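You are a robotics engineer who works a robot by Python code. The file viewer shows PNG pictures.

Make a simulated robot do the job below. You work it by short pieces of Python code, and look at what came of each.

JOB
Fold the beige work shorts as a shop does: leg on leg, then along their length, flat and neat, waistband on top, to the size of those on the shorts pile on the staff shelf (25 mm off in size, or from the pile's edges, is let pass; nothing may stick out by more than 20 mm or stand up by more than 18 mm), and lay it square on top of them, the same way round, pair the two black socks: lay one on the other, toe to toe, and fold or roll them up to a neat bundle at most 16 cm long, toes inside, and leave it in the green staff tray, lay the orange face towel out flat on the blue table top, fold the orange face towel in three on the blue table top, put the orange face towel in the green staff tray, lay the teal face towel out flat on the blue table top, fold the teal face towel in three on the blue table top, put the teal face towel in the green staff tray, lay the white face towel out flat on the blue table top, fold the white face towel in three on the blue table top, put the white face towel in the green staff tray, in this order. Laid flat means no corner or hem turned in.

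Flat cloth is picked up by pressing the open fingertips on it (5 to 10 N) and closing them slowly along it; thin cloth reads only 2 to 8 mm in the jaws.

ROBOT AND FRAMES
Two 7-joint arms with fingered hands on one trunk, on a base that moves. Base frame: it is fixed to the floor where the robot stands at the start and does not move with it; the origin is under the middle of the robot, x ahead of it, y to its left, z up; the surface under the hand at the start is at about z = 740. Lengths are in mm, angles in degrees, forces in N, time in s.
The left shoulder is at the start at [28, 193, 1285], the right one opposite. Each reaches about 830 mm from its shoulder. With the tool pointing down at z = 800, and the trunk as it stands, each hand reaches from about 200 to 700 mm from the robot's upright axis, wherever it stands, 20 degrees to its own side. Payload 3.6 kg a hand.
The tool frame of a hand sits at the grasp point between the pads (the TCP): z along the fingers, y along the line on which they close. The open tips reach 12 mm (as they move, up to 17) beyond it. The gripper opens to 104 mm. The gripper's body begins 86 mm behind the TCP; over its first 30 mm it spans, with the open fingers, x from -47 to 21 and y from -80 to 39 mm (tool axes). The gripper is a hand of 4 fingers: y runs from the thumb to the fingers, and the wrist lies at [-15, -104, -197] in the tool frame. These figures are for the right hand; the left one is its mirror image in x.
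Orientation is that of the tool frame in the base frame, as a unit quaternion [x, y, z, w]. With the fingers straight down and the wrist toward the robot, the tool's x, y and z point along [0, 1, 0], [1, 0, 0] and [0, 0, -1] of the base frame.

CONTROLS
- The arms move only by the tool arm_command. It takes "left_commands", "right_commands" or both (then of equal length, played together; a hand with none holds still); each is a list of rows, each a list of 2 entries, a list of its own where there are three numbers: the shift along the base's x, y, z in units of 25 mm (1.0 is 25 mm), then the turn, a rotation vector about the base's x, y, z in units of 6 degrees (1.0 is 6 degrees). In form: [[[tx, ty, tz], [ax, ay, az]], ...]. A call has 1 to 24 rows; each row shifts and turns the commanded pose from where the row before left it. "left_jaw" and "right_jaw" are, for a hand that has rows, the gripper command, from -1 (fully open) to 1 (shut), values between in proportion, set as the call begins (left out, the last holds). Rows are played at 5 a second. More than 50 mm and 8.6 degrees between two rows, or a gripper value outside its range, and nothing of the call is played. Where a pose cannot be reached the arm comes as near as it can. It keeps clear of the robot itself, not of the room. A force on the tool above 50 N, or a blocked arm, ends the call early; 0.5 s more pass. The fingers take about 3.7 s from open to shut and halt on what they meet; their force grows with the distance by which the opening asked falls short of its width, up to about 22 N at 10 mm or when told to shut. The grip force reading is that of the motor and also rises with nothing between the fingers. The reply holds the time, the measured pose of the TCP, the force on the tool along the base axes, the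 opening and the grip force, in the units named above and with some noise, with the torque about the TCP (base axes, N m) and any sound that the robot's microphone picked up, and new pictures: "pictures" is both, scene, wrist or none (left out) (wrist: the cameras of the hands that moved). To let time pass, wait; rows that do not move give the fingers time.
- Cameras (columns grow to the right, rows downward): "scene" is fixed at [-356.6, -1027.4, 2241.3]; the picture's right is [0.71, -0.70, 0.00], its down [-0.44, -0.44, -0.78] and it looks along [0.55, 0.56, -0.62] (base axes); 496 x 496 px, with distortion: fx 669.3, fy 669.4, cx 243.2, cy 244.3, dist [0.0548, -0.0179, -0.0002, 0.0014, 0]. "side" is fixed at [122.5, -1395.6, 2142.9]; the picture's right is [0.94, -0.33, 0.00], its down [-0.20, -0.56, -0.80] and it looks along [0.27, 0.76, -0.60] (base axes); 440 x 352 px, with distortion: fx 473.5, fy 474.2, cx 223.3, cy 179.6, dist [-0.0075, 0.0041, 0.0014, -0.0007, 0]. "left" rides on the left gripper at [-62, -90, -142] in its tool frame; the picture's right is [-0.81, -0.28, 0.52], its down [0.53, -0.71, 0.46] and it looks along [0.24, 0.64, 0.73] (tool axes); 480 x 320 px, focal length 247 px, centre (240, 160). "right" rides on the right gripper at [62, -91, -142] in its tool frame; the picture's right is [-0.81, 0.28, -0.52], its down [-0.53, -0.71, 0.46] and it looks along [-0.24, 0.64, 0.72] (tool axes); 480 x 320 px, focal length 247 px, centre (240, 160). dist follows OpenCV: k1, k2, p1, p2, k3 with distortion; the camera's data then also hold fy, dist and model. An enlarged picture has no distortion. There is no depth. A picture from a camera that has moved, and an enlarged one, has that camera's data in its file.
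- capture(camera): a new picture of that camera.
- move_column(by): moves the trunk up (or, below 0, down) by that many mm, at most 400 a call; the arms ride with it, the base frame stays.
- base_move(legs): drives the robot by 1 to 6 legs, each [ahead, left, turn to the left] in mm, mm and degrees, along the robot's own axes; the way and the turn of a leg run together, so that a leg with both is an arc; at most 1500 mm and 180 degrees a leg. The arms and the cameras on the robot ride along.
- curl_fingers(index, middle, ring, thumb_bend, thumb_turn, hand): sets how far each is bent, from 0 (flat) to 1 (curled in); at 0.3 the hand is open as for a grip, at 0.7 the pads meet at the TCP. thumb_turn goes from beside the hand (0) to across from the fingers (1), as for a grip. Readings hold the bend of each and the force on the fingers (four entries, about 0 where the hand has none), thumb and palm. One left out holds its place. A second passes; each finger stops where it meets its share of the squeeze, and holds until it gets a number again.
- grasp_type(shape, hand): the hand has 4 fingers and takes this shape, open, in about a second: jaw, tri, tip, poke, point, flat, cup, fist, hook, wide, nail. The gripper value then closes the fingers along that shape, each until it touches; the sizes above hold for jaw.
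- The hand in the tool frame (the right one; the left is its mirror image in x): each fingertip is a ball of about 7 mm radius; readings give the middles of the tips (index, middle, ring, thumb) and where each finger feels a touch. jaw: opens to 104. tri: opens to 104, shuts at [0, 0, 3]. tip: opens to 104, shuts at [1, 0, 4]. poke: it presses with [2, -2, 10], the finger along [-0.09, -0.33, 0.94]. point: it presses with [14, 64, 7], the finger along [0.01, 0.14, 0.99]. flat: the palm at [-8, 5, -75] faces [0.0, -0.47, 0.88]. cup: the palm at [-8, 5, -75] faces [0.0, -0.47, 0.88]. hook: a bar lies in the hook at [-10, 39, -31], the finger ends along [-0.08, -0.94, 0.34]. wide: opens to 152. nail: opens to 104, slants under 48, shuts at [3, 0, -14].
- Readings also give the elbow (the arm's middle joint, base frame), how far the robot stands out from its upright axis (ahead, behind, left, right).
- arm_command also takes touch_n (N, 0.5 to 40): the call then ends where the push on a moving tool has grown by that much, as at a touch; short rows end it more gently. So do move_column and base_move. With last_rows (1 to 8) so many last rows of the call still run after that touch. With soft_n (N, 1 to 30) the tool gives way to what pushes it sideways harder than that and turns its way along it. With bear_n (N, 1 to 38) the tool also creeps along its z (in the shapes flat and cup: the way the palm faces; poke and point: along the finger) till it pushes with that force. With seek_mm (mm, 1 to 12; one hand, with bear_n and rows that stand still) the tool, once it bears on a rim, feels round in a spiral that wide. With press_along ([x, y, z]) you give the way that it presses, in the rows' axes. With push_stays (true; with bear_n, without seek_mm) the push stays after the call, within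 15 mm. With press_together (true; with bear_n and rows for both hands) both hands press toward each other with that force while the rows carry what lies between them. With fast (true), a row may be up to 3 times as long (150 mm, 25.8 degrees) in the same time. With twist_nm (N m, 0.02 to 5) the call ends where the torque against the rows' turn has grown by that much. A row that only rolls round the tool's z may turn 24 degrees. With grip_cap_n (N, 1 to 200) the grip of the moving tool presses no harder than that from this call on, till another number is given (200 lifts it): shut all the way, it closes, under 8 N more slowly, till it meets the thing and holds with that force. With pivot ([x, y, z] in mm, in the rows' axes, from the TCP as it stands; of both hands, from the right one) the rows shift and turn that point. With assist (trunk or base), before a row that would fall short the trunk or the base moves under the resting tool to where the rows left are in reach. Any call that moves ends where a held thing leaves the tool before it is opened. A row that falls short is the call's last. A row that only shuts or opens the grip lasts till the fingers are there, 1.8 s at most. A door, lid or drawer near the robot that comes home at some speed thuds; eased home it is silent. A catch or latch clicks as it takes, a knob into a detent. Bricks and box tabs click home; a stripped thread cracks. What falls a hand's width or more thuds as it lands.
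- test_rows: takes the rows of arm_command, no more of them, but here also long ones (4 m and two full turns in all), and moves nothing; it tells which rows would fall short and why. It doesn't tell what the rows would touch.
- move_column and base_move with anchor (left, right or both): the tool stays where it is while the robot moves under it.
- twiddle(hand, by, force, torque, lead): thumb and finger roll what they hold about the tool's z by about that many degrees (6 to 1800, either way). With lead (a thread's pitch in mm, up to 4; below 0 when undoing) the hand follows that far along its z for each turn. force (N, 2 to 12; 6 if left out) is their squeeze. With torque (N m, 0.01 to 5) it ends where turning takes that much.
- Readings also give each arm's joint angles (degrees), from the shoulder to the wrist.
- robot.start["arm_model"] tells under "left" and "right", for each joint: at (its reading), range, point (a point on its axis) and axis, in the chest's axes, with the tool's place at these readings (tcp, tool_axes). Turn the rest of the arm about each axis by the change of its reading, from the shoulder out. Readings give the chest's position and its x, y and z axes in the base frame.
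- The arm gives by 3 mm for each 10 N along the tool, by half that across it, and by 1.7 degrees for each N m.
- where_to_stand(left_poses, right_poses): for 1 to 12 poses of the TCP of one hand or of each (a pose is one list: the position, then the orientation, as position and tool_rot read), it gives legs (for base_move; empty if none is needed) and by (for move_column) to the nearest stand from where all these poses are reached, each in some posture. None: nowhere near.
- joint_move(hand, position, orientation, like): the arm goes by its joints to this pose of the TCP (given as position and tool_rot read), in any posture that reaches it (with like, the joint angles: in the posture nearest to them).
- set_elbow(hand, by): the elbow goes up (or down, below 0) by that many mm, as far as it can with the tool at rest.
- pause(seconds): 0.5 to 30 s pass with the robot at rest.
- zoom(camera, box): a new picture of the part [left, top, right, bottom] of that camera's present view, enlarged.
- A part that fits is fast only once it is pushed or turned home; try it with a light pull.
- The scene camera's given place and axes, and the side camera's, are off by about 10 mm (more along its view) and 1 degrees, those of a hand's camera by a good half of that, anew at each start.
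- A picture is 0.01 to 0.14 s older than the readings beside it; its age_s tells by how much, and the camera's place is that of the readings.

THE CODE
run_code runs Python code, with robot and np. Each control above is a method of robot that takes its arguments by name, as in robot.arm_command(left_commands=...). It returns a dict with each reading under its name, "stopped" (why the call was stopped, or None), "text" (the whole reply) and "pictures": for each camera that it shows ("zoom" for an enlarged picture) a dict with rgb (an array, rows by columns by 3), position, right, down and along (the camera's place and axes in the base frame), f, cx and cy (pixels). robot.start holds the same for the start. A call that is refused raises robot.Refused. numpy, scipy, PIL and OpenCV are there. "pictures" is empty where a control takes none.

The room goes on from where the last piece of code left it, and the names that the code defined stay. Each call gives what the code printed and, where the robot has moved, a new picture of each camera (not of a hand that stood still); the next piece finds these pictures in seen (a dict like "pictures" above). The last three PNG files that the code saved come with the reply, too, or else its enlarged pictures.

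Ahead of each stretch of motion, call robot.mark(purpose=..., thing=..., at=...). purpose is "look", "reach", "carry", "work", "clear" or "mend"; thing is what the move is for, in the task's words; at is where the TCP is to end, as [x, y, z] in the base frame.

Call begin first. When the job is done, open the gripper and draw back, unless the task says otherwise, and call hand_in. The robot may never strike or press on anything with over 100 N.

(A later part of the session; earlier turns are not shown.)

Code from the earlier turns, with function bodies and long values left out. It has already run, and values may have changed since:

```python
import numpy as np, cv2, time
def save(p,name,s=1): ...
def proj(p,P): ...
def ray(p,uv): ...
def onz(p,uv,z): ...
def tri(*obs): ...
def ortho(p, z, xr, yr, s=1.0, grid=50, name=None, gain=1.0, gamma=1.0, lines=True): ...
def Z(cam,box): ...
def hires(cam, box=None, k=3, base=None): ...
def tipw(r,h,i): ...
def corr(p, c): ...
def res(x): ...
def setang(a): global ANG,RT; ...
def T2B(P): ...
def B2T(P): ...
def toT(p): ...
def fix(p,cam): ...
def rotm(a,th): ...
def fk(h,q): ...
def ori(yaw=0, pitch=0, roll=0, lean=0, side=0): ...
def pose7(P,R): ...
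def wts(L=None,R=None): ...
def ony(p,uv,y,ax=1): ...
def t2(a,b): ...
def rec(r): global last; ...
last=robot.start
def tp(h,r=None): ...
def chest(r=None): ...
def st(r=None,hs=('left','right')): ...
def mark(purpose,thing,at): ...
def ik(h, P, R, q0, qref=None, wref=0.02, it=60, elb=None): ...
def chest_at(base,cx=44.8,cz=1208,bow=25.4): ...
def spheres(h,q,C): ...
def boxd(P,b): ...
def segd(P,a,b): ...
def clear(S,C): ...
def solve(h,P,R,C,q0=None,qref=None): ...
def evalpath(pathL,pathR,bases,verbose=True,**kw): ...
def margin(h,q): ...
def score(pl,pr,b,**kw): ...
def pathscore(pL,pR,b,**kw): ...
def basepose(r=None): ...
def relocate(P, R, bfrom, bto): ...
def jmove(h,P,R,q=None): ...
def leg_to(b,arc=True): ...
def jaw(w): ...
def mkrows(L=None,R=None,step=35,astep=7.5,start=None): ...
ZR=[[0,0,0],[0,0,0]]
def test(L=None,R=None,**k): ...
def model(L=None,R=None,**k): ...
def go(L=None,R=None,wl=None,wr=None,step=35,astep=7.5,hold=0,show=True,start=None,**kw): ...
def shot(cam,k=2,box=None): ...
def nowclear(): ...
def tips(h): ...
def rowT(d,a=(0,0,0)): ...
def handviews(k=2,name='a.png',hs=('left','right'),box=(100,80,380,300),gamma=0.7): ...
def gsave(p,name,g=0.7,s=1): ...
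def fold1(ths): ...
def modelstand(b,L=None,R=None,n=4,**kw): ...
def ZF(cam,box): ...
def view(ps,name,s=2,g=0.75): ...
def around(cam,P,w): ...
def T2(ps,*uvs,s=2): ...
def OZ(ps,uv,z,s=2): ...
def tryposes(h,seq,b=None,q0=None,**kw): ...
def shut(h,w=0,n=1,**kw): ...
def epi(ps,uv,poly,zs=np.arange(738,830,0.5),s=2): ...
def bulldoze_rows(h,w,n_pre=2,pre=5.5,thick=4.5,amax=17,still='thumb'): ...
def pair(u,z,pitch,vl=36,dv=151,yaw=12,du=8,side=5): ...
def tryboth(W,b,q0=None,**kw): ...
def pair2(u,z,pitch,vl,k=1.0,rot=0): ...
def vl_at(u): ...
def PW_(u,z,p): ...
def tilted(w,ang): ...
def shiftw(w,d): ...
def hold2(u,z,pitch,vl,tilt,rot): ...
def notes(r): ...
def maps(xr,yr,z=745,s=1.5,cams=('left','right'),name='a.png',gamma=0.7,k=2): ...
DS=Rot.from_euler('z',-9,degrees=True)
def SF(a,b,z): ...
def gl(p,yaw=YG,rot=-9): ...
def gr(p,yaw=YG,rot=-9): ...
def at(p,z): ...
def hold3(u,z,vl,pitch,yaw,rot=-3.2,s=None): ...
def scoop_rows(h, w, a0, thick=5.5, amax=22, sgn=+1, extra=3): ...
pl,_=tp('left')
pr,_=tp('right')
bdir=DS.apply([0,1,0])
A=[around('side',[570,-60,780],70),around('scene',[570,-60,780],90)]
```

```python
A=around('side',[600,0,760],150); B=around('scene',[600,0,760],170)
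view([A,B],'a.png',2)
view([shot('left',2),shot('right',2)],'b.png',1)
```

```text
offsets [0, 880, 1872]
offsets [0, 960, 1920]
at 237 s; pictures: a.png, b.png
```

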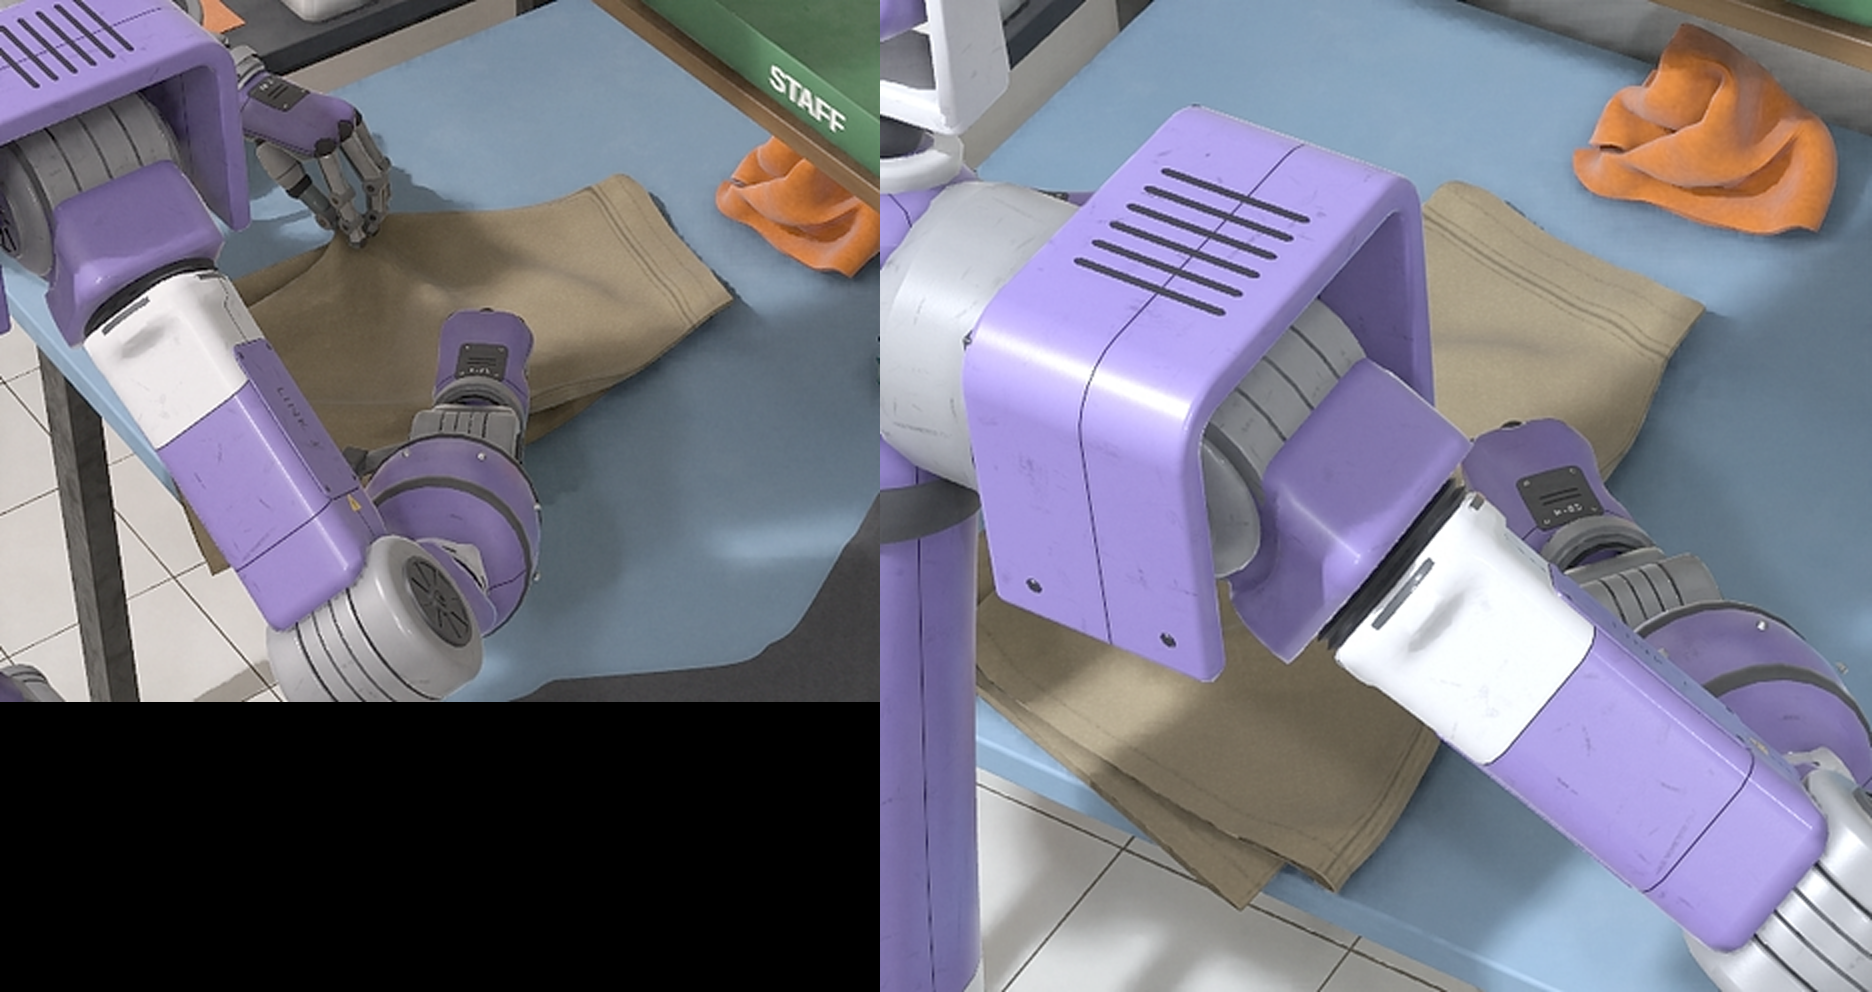

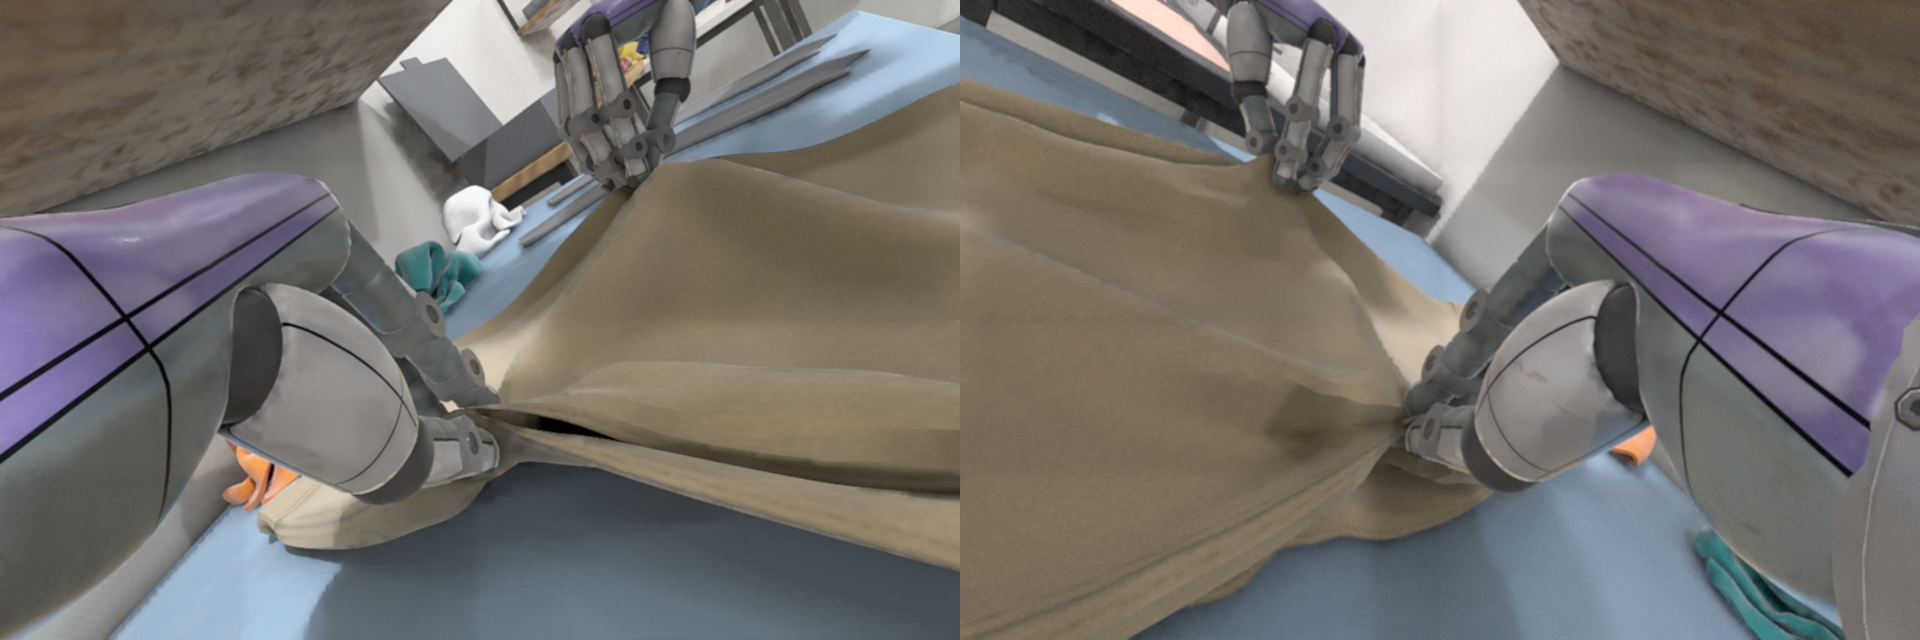

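```python
p1=ZF('right',[150,160,310,290]); p2=ZF('left',[250,30,370,120])
view([p1,p2],'a.png',2,0.6)
pr=shot('right',3)
im=ortho(pr,743,(430,700),(-170,-20),4,grid=25,gamma=0.6)
sd=around('side',[600,-100,745],70)
im2=ortho(sd,743,(430,700),(-170,-20),4,grid=25,gamma=0.6)
save(np.hstack([im,im2]),'b.png')
print(tips('right'), DS.inv().apply(tp('right')[0]), DS.inv().apply(tp('left')[0]))
```

```text
offsets [0, 960, 1920]
[[ 565.9  -87.   800.1]
 [ 574.9  -96.5  800. ]
 [ 588.5 -111.7  802.4]
 [ 564.1  -99.6  794.8]] [576.2  -4.3 803. ] [576.2 219.9 802.6]
at 237 s; pictures: a.png, b.png
```

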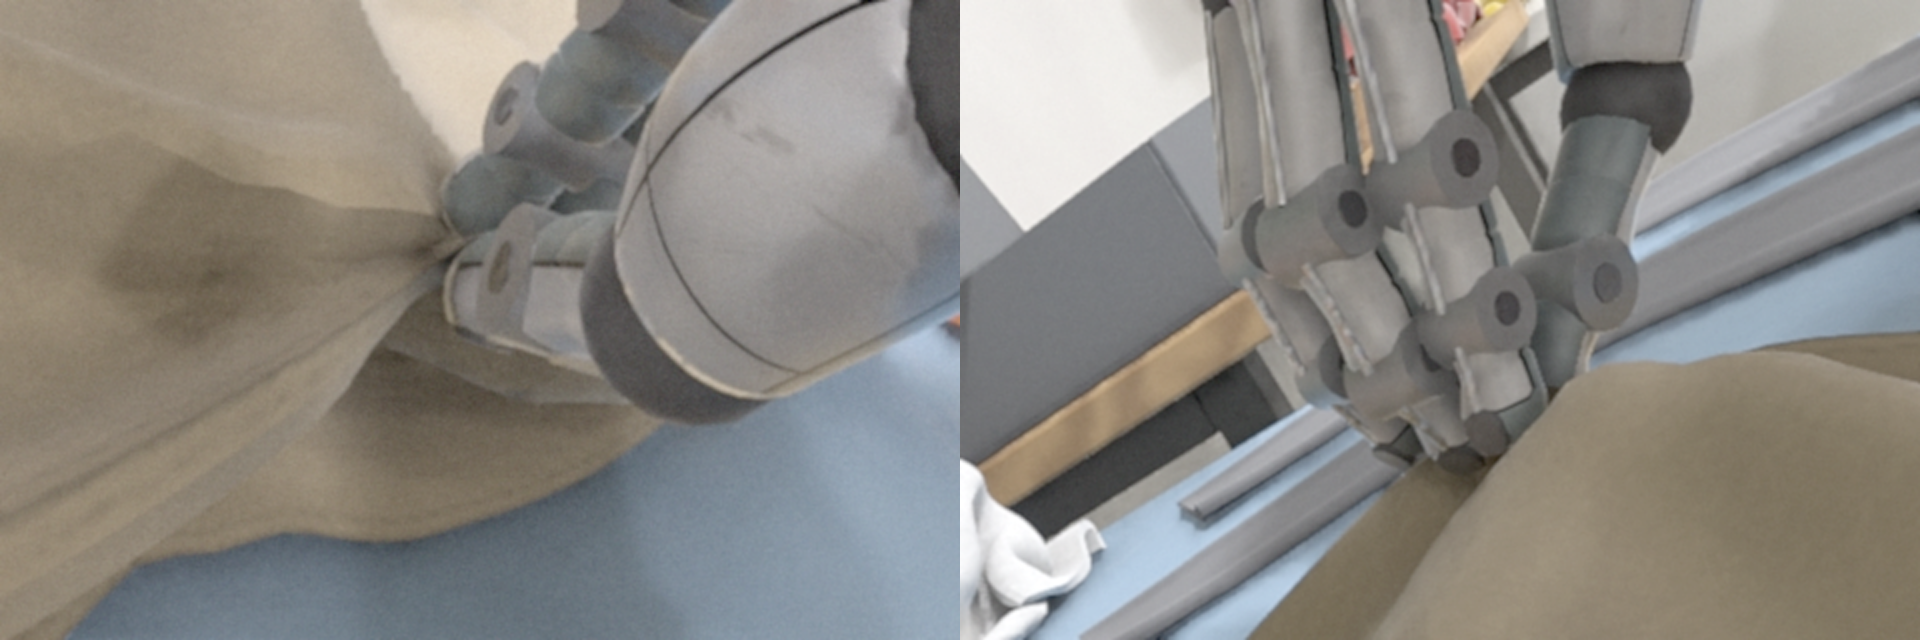

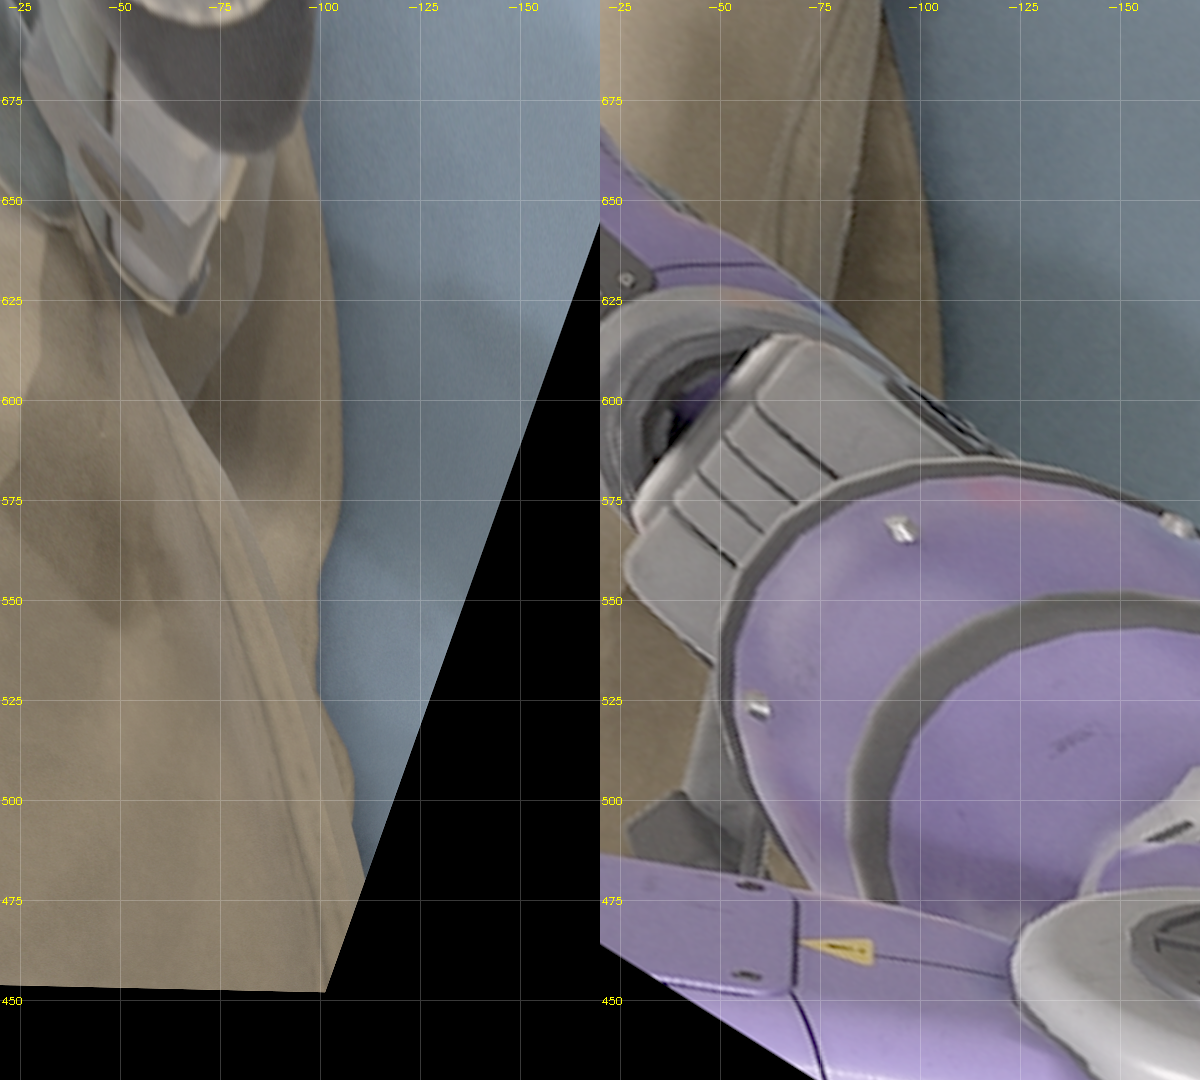

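```python
P=SF(576,14,761)
mark('mend','beige work shorts',P)
model(R=[(P,gr(32))])
r=go(R=[(P,gr(32))],step=14,hold=1)
p1=ZF('right',[150,160,310,290]); p2=ZF('left',[230,50,390,170])
view([p1,p2],'a.png',2,0.6)
pr=shot('right',3)
im=ortho(pr,744,(470,700),(-150,-20),4,grid=25,gamma=0.6)
sd=around('side',[600,-100,745],70)
im2=ortho(sd,744,(470,700),(-150,-20),4,grid=25,gamma=0.6)
save(np.hstack([im,im2]),'b.png')
print(tips('right'))
```

```text
model right env (25, 'table', 10, 1) body 167 err 0 jm 31 q [29.0, 53.0, -51.0, 109.0, 37.0, -0.0, -1.0]
t 238.7 stopped None | base [175.   6.] 0.2 chest [ 219.6    9.3 1209.5] bow 25.3 [-432.0, 104.0]
  right [570.5 -75.9 762.6] y [0.55, 0.64, 0.53] z [0.35, 0.41, -0.85] F [0.7 0.2 2.3] w 0.0 gf 21.7 ff [0.1, 0.0, 0.1, 0.1, 0.0, 0.0] 
     el [ 274.3 -419.5  999.1] q [29.6, 53.5, -51.9, 109.1, 36.7, 0.2, -0.3]
offsets [0, 960, 1920]
[[567.9 -68.5 759.7]
 [577.  -77.9 759.6]
 [590.8 -93.  762. ]
 [566.3 -81.2 754.3]]
at 239 s; pictures: scene, right, side, a.png, b.png
```

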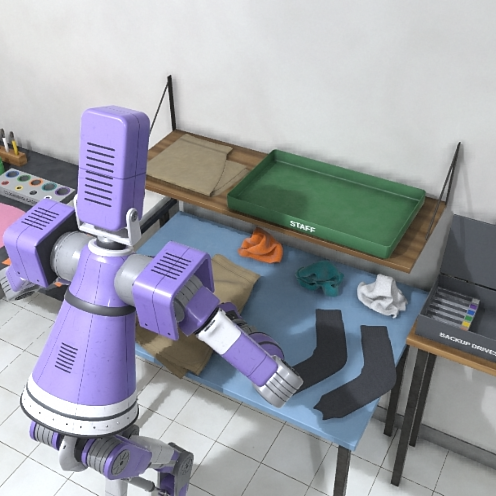

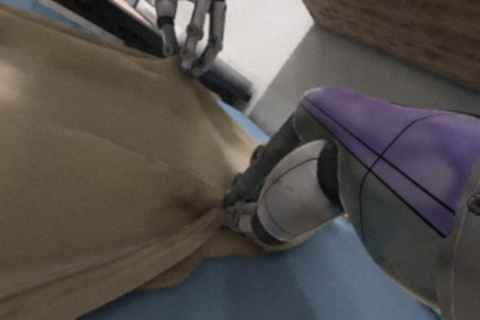

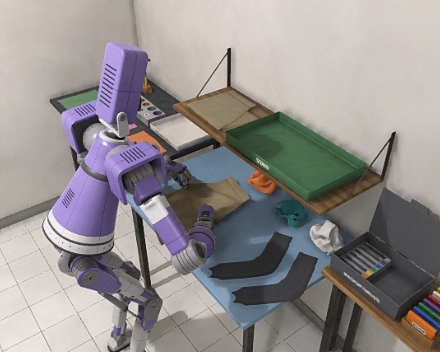

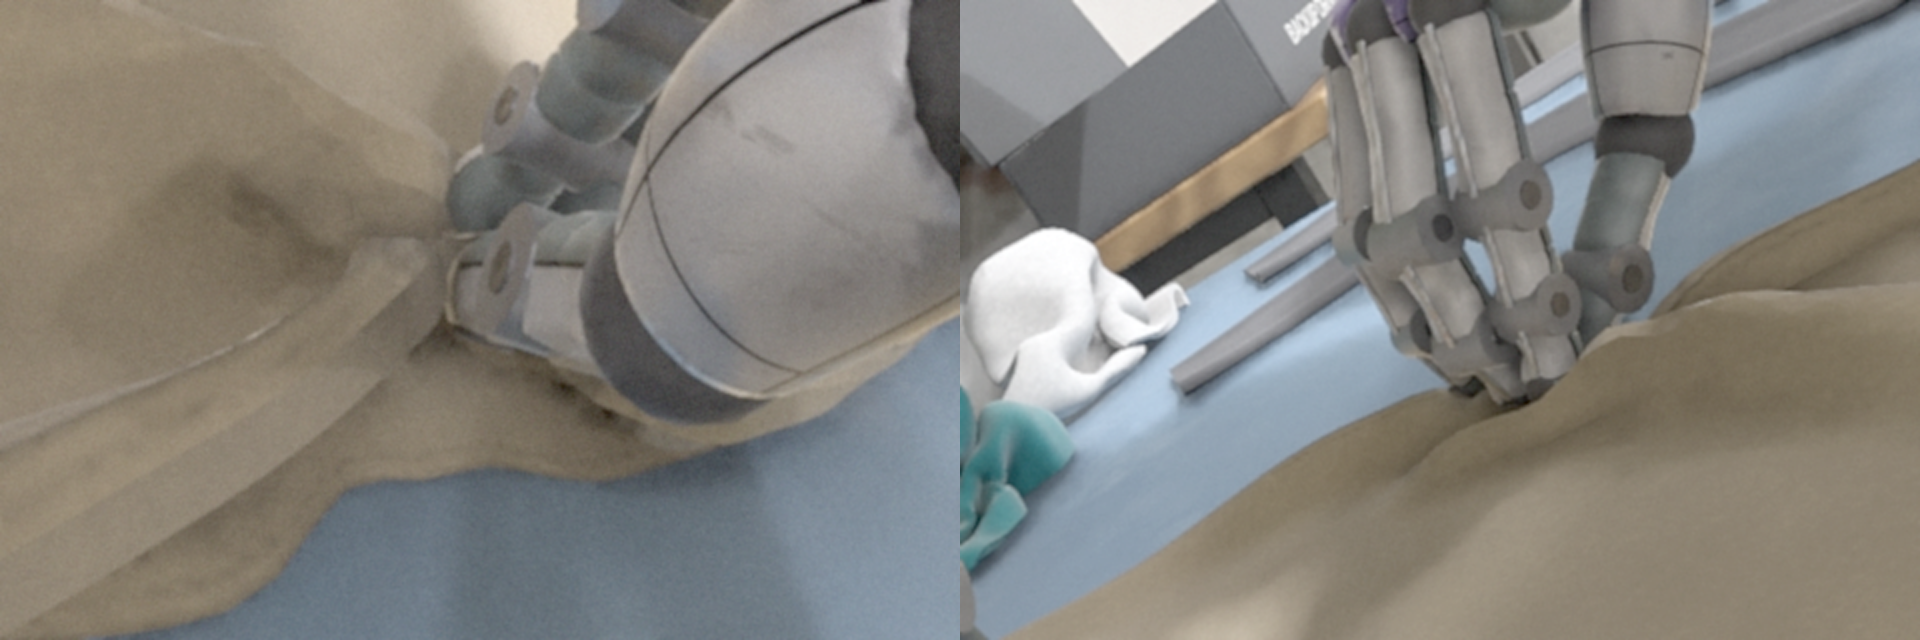

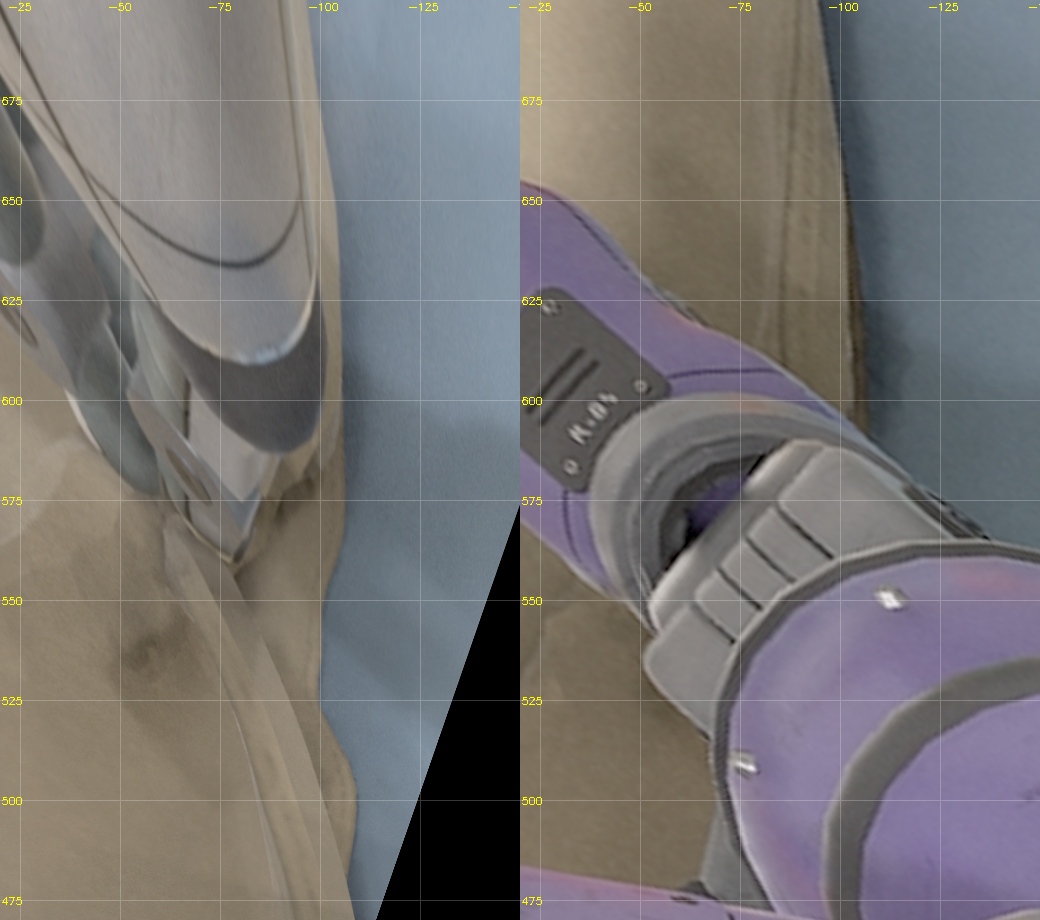

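```python
P=SF(578,22,765)
go(R=[(P,gr(32))],step=12,show=False)
P2=np.array([566,-78,783.]); R2=ori(32,pitch=8)
mark('reach','beige work shorts',P2)
k={'right_commands':[ZR,rowT([0,0,2]),rowT([0,0,3])],'right_jaw':jaw(34)}
rec(robot.arm_command(**k))
model(R=[(P2,R2)])
go(R=[(P2,R2)],wr=34,hold=1)
p1=ZF('right',[140,140,320,290]); p2=ZF('left',[230,40,390,160])
view([p1,p2],'a.png',2,0.6)
pr=shot('right',3)
im=ortho(pr,744,(470,700),(-150,-20),4,grid=25,gamma=0.6)
sd=around('side',[600,-100,745],70)
im2=ortho(sd,744,(470,700),(-150,-20),4,grid=25,gamma=0.6)
save(np.hstack([im,im2]),'b.png')
print(tips('right'),pr['position'])
```

```text
model right env (43, 'table', 10, 0) body 127 err 0 jm 18 q [22.0, 37.0, -33.0, 126.0, 17.0, -56.0, 16.0]
t 242.5 stopped None | base [175.   6.] 0.2 chest [ 219.7    9.2 1209.5] bow 25.3 [-432.0, 104.0]
  right [565.8 -78.7 782.9] y [0.84, 0.53, 0.13] z [0.11, 0.07, -0.99] F [0.4 0.1 0.1] w 33.4 gf 0.0 ff [0.0, 0.0, 0.0, 0.0, 0.0, 0.1] 
     el [ 244.1 -347.5  934. ] q [20.6, 34.4, -30.0, 125.5, 18.1, -57.1, 12.9]
offsets [0, 960, 1920]
[[583.4 -60.3 782.5]
 [592.8 -74.9 782.8]
 [601.4 -88.  784.9]
 [545.8 -91.2 776.7]] [438.6 -83.3 909.7]
at 243 s; pictures: scene, right, side, a.png, b.png
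```

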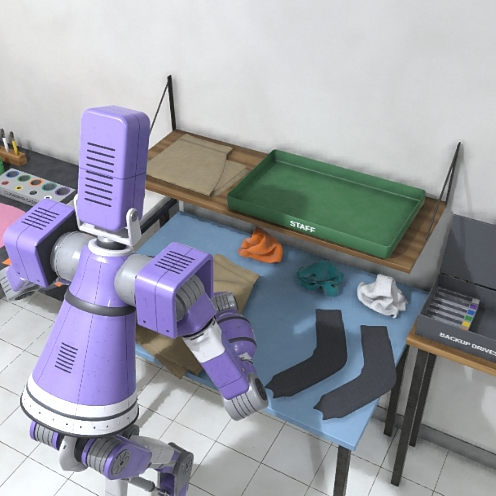

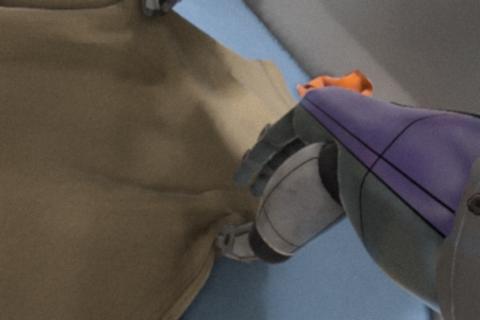

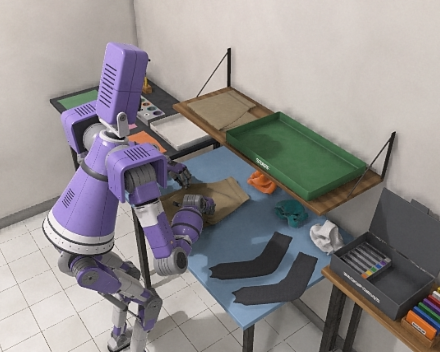

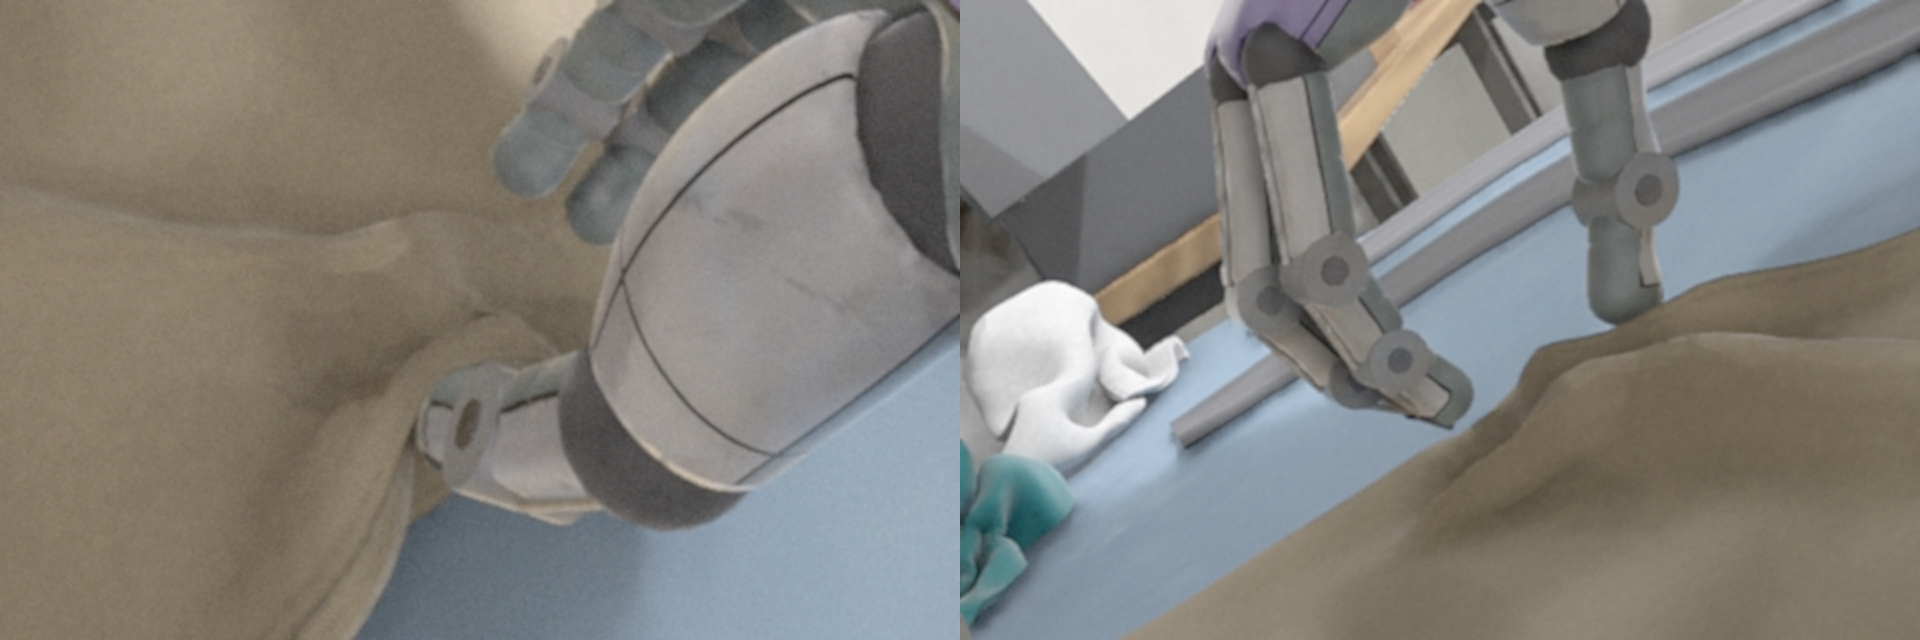

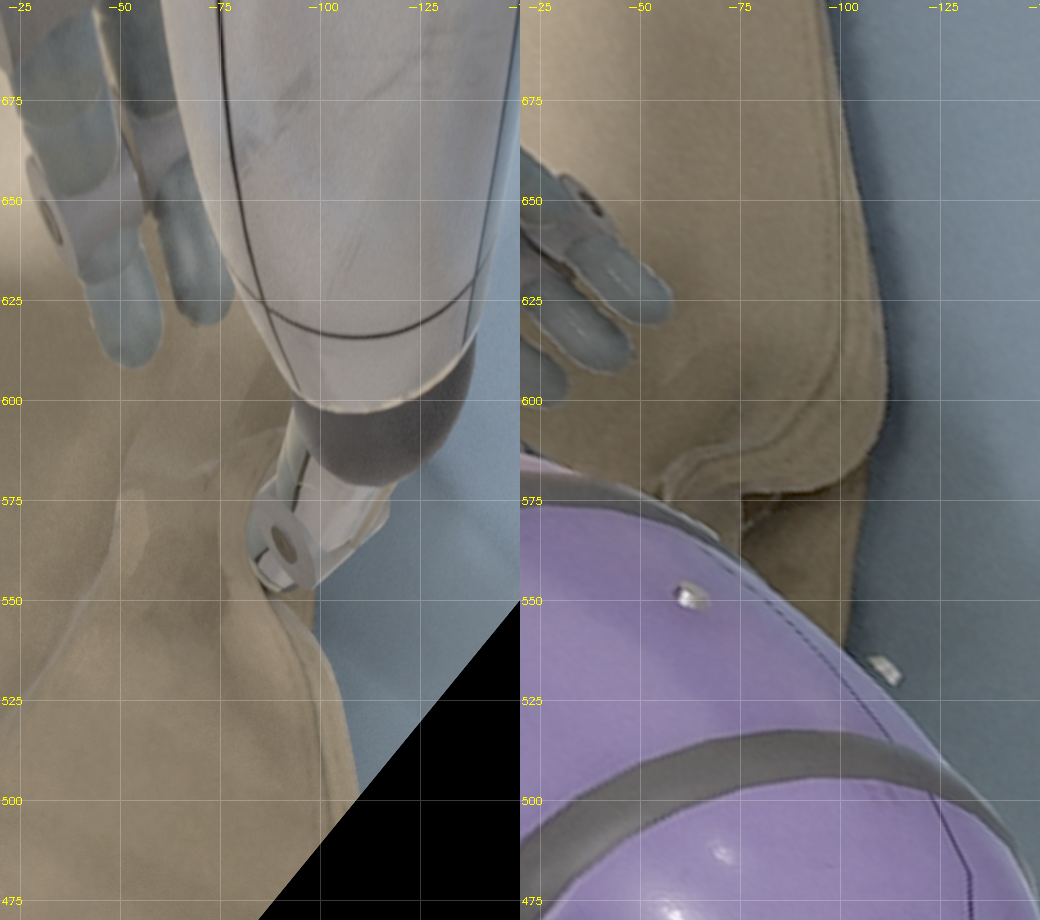

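```python
R3=ori(34,pitch=2)
th=tp('right')[1].inv().apply(tips('right')[3]-tp('right')[0]); print(th)
th=np.array([th[0],-22,th[2]])
Pth=np.array([554.,-94,751.])
P3=Pth-R3.apply(th); print(P3)
# come in from slightly outside so that the thumb passes the raised edge
W=[(P3+[1,-6,16],R3),(P3+[0,-1,5],R3)]
mark('reach','beige work shorts',P3)
go(R=W,wr=30,step=12,hold=1)
p1=ZF('right',[150,160,310,290]); sd=around('side',[570,-90,745],50)
view([p1,sd],'a.png',2,0.6)
pr=shot('right',3)
im=ortho(pr,744,(490,660),(-150,-20),5,grid=25,gamma=0.6)
im2=ortho(sd,744,(490,660),(-150,-20),5,grid=25,gamma=0.6)
save(np.hstack([im,im2]),'b.png')
print(tips('right'),pr['position'])
```

```text
[ -0.  -24.2   3. ]
[572.1 -81.8 754.8]
t 243.7 stopped None | base [175.   6.] 0.2 chest [ 219.8    9.3 1209.5] bow 25.3 [-432.0, 104.0]
  right [571.6 -82.1 759.9] y [0.83, 0.56, 0.04] z [0.03, 0.02, -1.0] F [-0.3  0.2  0. ] w 29.8 gf 0.1 ff [0.0, 0.0, 0.0, 0.0, 0.1, 0.1] 
     el [ 265.7 -341.6  932. ] q [25.5, 33.5, -32.6, 119.9, 21.6, -60.8, 10.3]
offsets [0, 960, 1840]
[[586.9 -64.5 757.1]
 [596.9 -78.5 757.1]
 [605.1 -91.9 759.3]
 [552.7 -95.6 756. ]] [455.1 -82.5 896.8]
at 244 s; pictures: scene, right, side, a.png, b.png
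```

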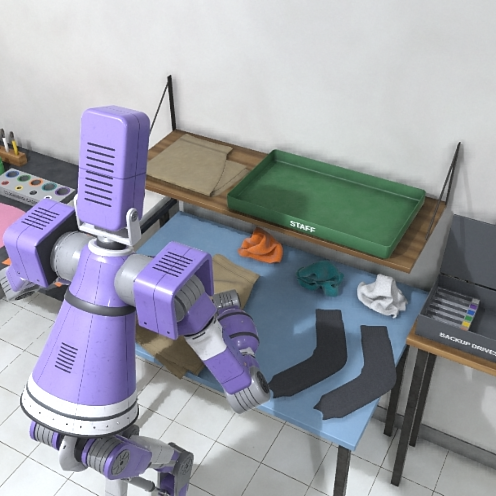

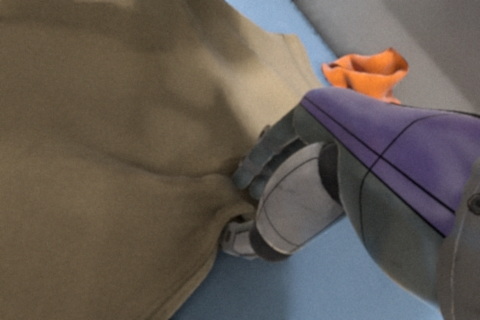

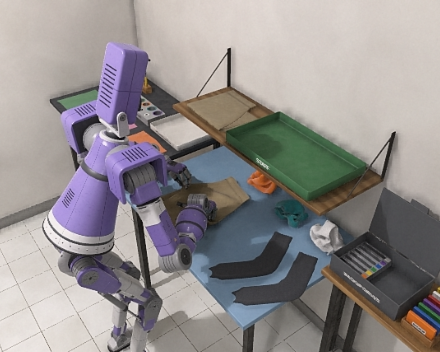

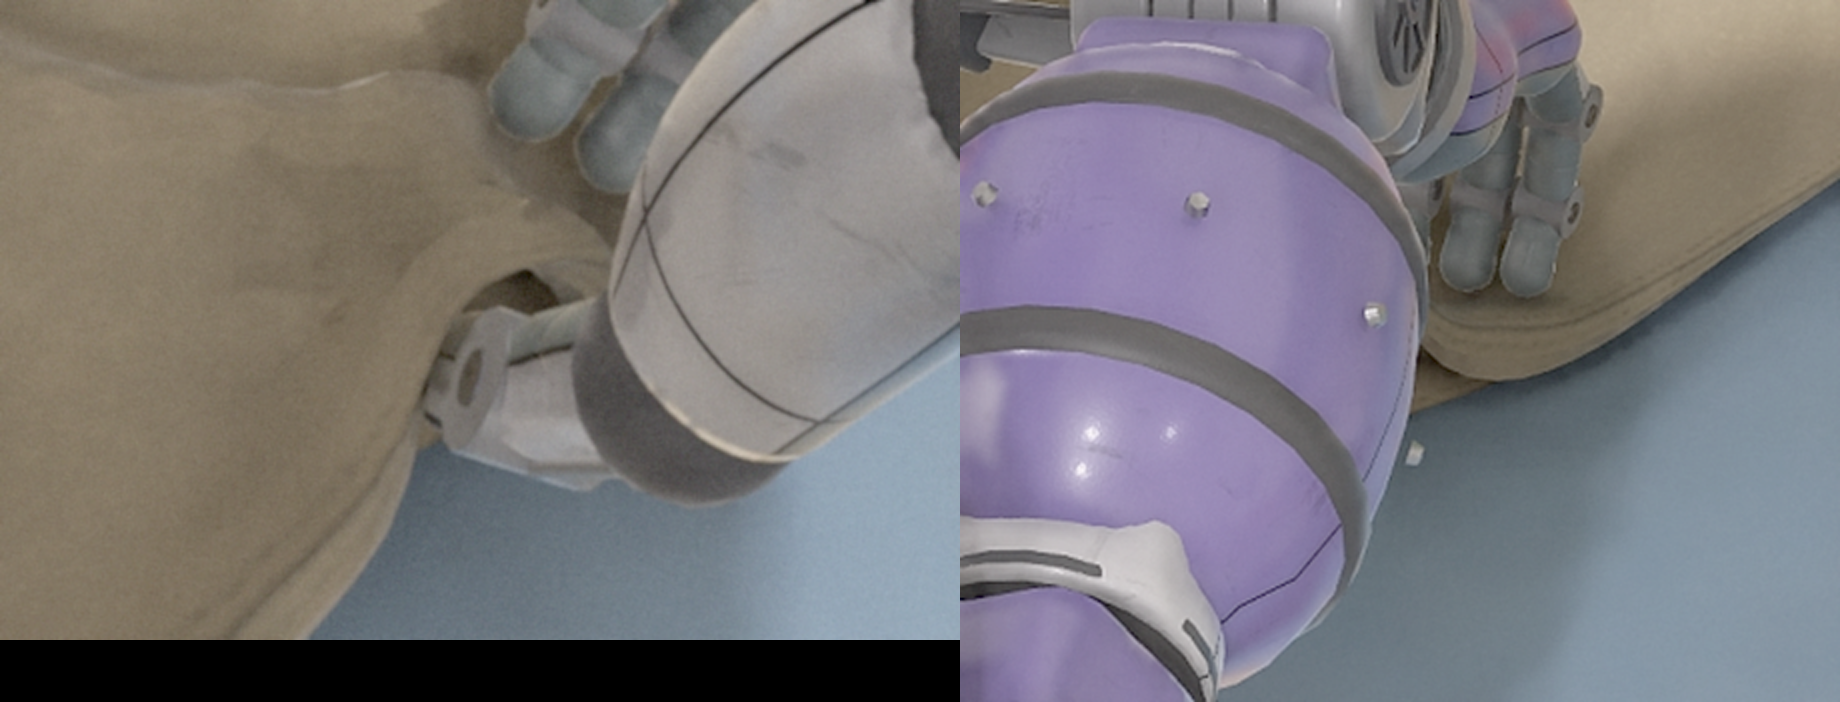

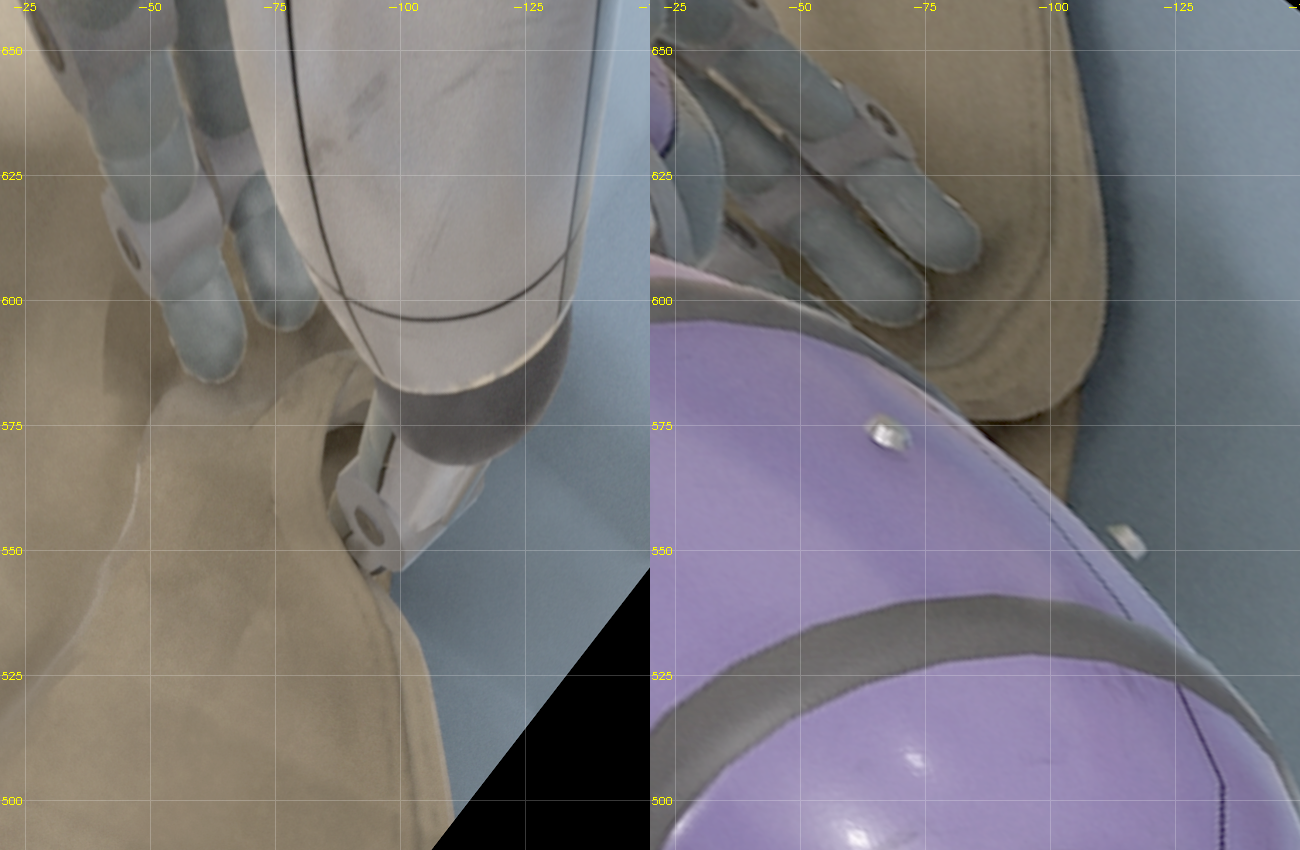

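```python
mark('work','beige work shorts',[586,-70,755])
r=rec(robot.arm_command(right_commands=[rowT([1.5,4,-4]),ZR,ZR,ZR],bear_n=7,press_along=[0,0,-1])); print(notes(r)); st(hs=['right']); print(tips('right'))
ff=last['right_finger forces']
p0=ZF('right',[150,160,310,290])
if ff[4]>1.0 and sum(ff[:3])>1.0:
    rows=scoop_rows('right',30,2,thick=2.4,amax=10,sgn=+1)
    r=rec(robot.arm_command(right_commands=rows,right_jaw=1,bear_n=7,press_along=[0,0,-1])); print(notes(r)); st(hs=['right']); print(tips('right'))
p1=ZF('right',[150,160,310,290]); sd=around('side',[570,-90,745],50)
view([p0,p1],'a.png',2,0.6); view([sd,ZF('left',[250,60,390,160])],'b.png',2,0.6)
```

```text
[]
t 245.0 stopped None | base [175.   6.] 0.2 chest [ 219.4    9.3 1209.5] bow 25.2 [-432.0, 104.0]
  right [573.4 -78.4 753.4] y [0.83, 0.56, 0.04] z [0.03, 0.02, -1.0] F [-0.5 -0.8  7.3] w 29.3 gf 0.1 ff [0.0, 0.1, 0.1, 0.0, 0.0, 0.0] 
     el [ 266.9 -337.8  930. ] q [25.6, 32.6, -33.2, 118.5, 20.9, -59.7, 10.0]
[[587.8 -61.3 750.9]
 [598.1 -74.8 750.4]
 [607.  -88.2 752.8]
 [554.6 -91.9 749.5]]
offsets [0, 960, 1920]
offsets [0, 880, 1840]
at 245 s; pictures: scene, right, side, a.png, b.png
```

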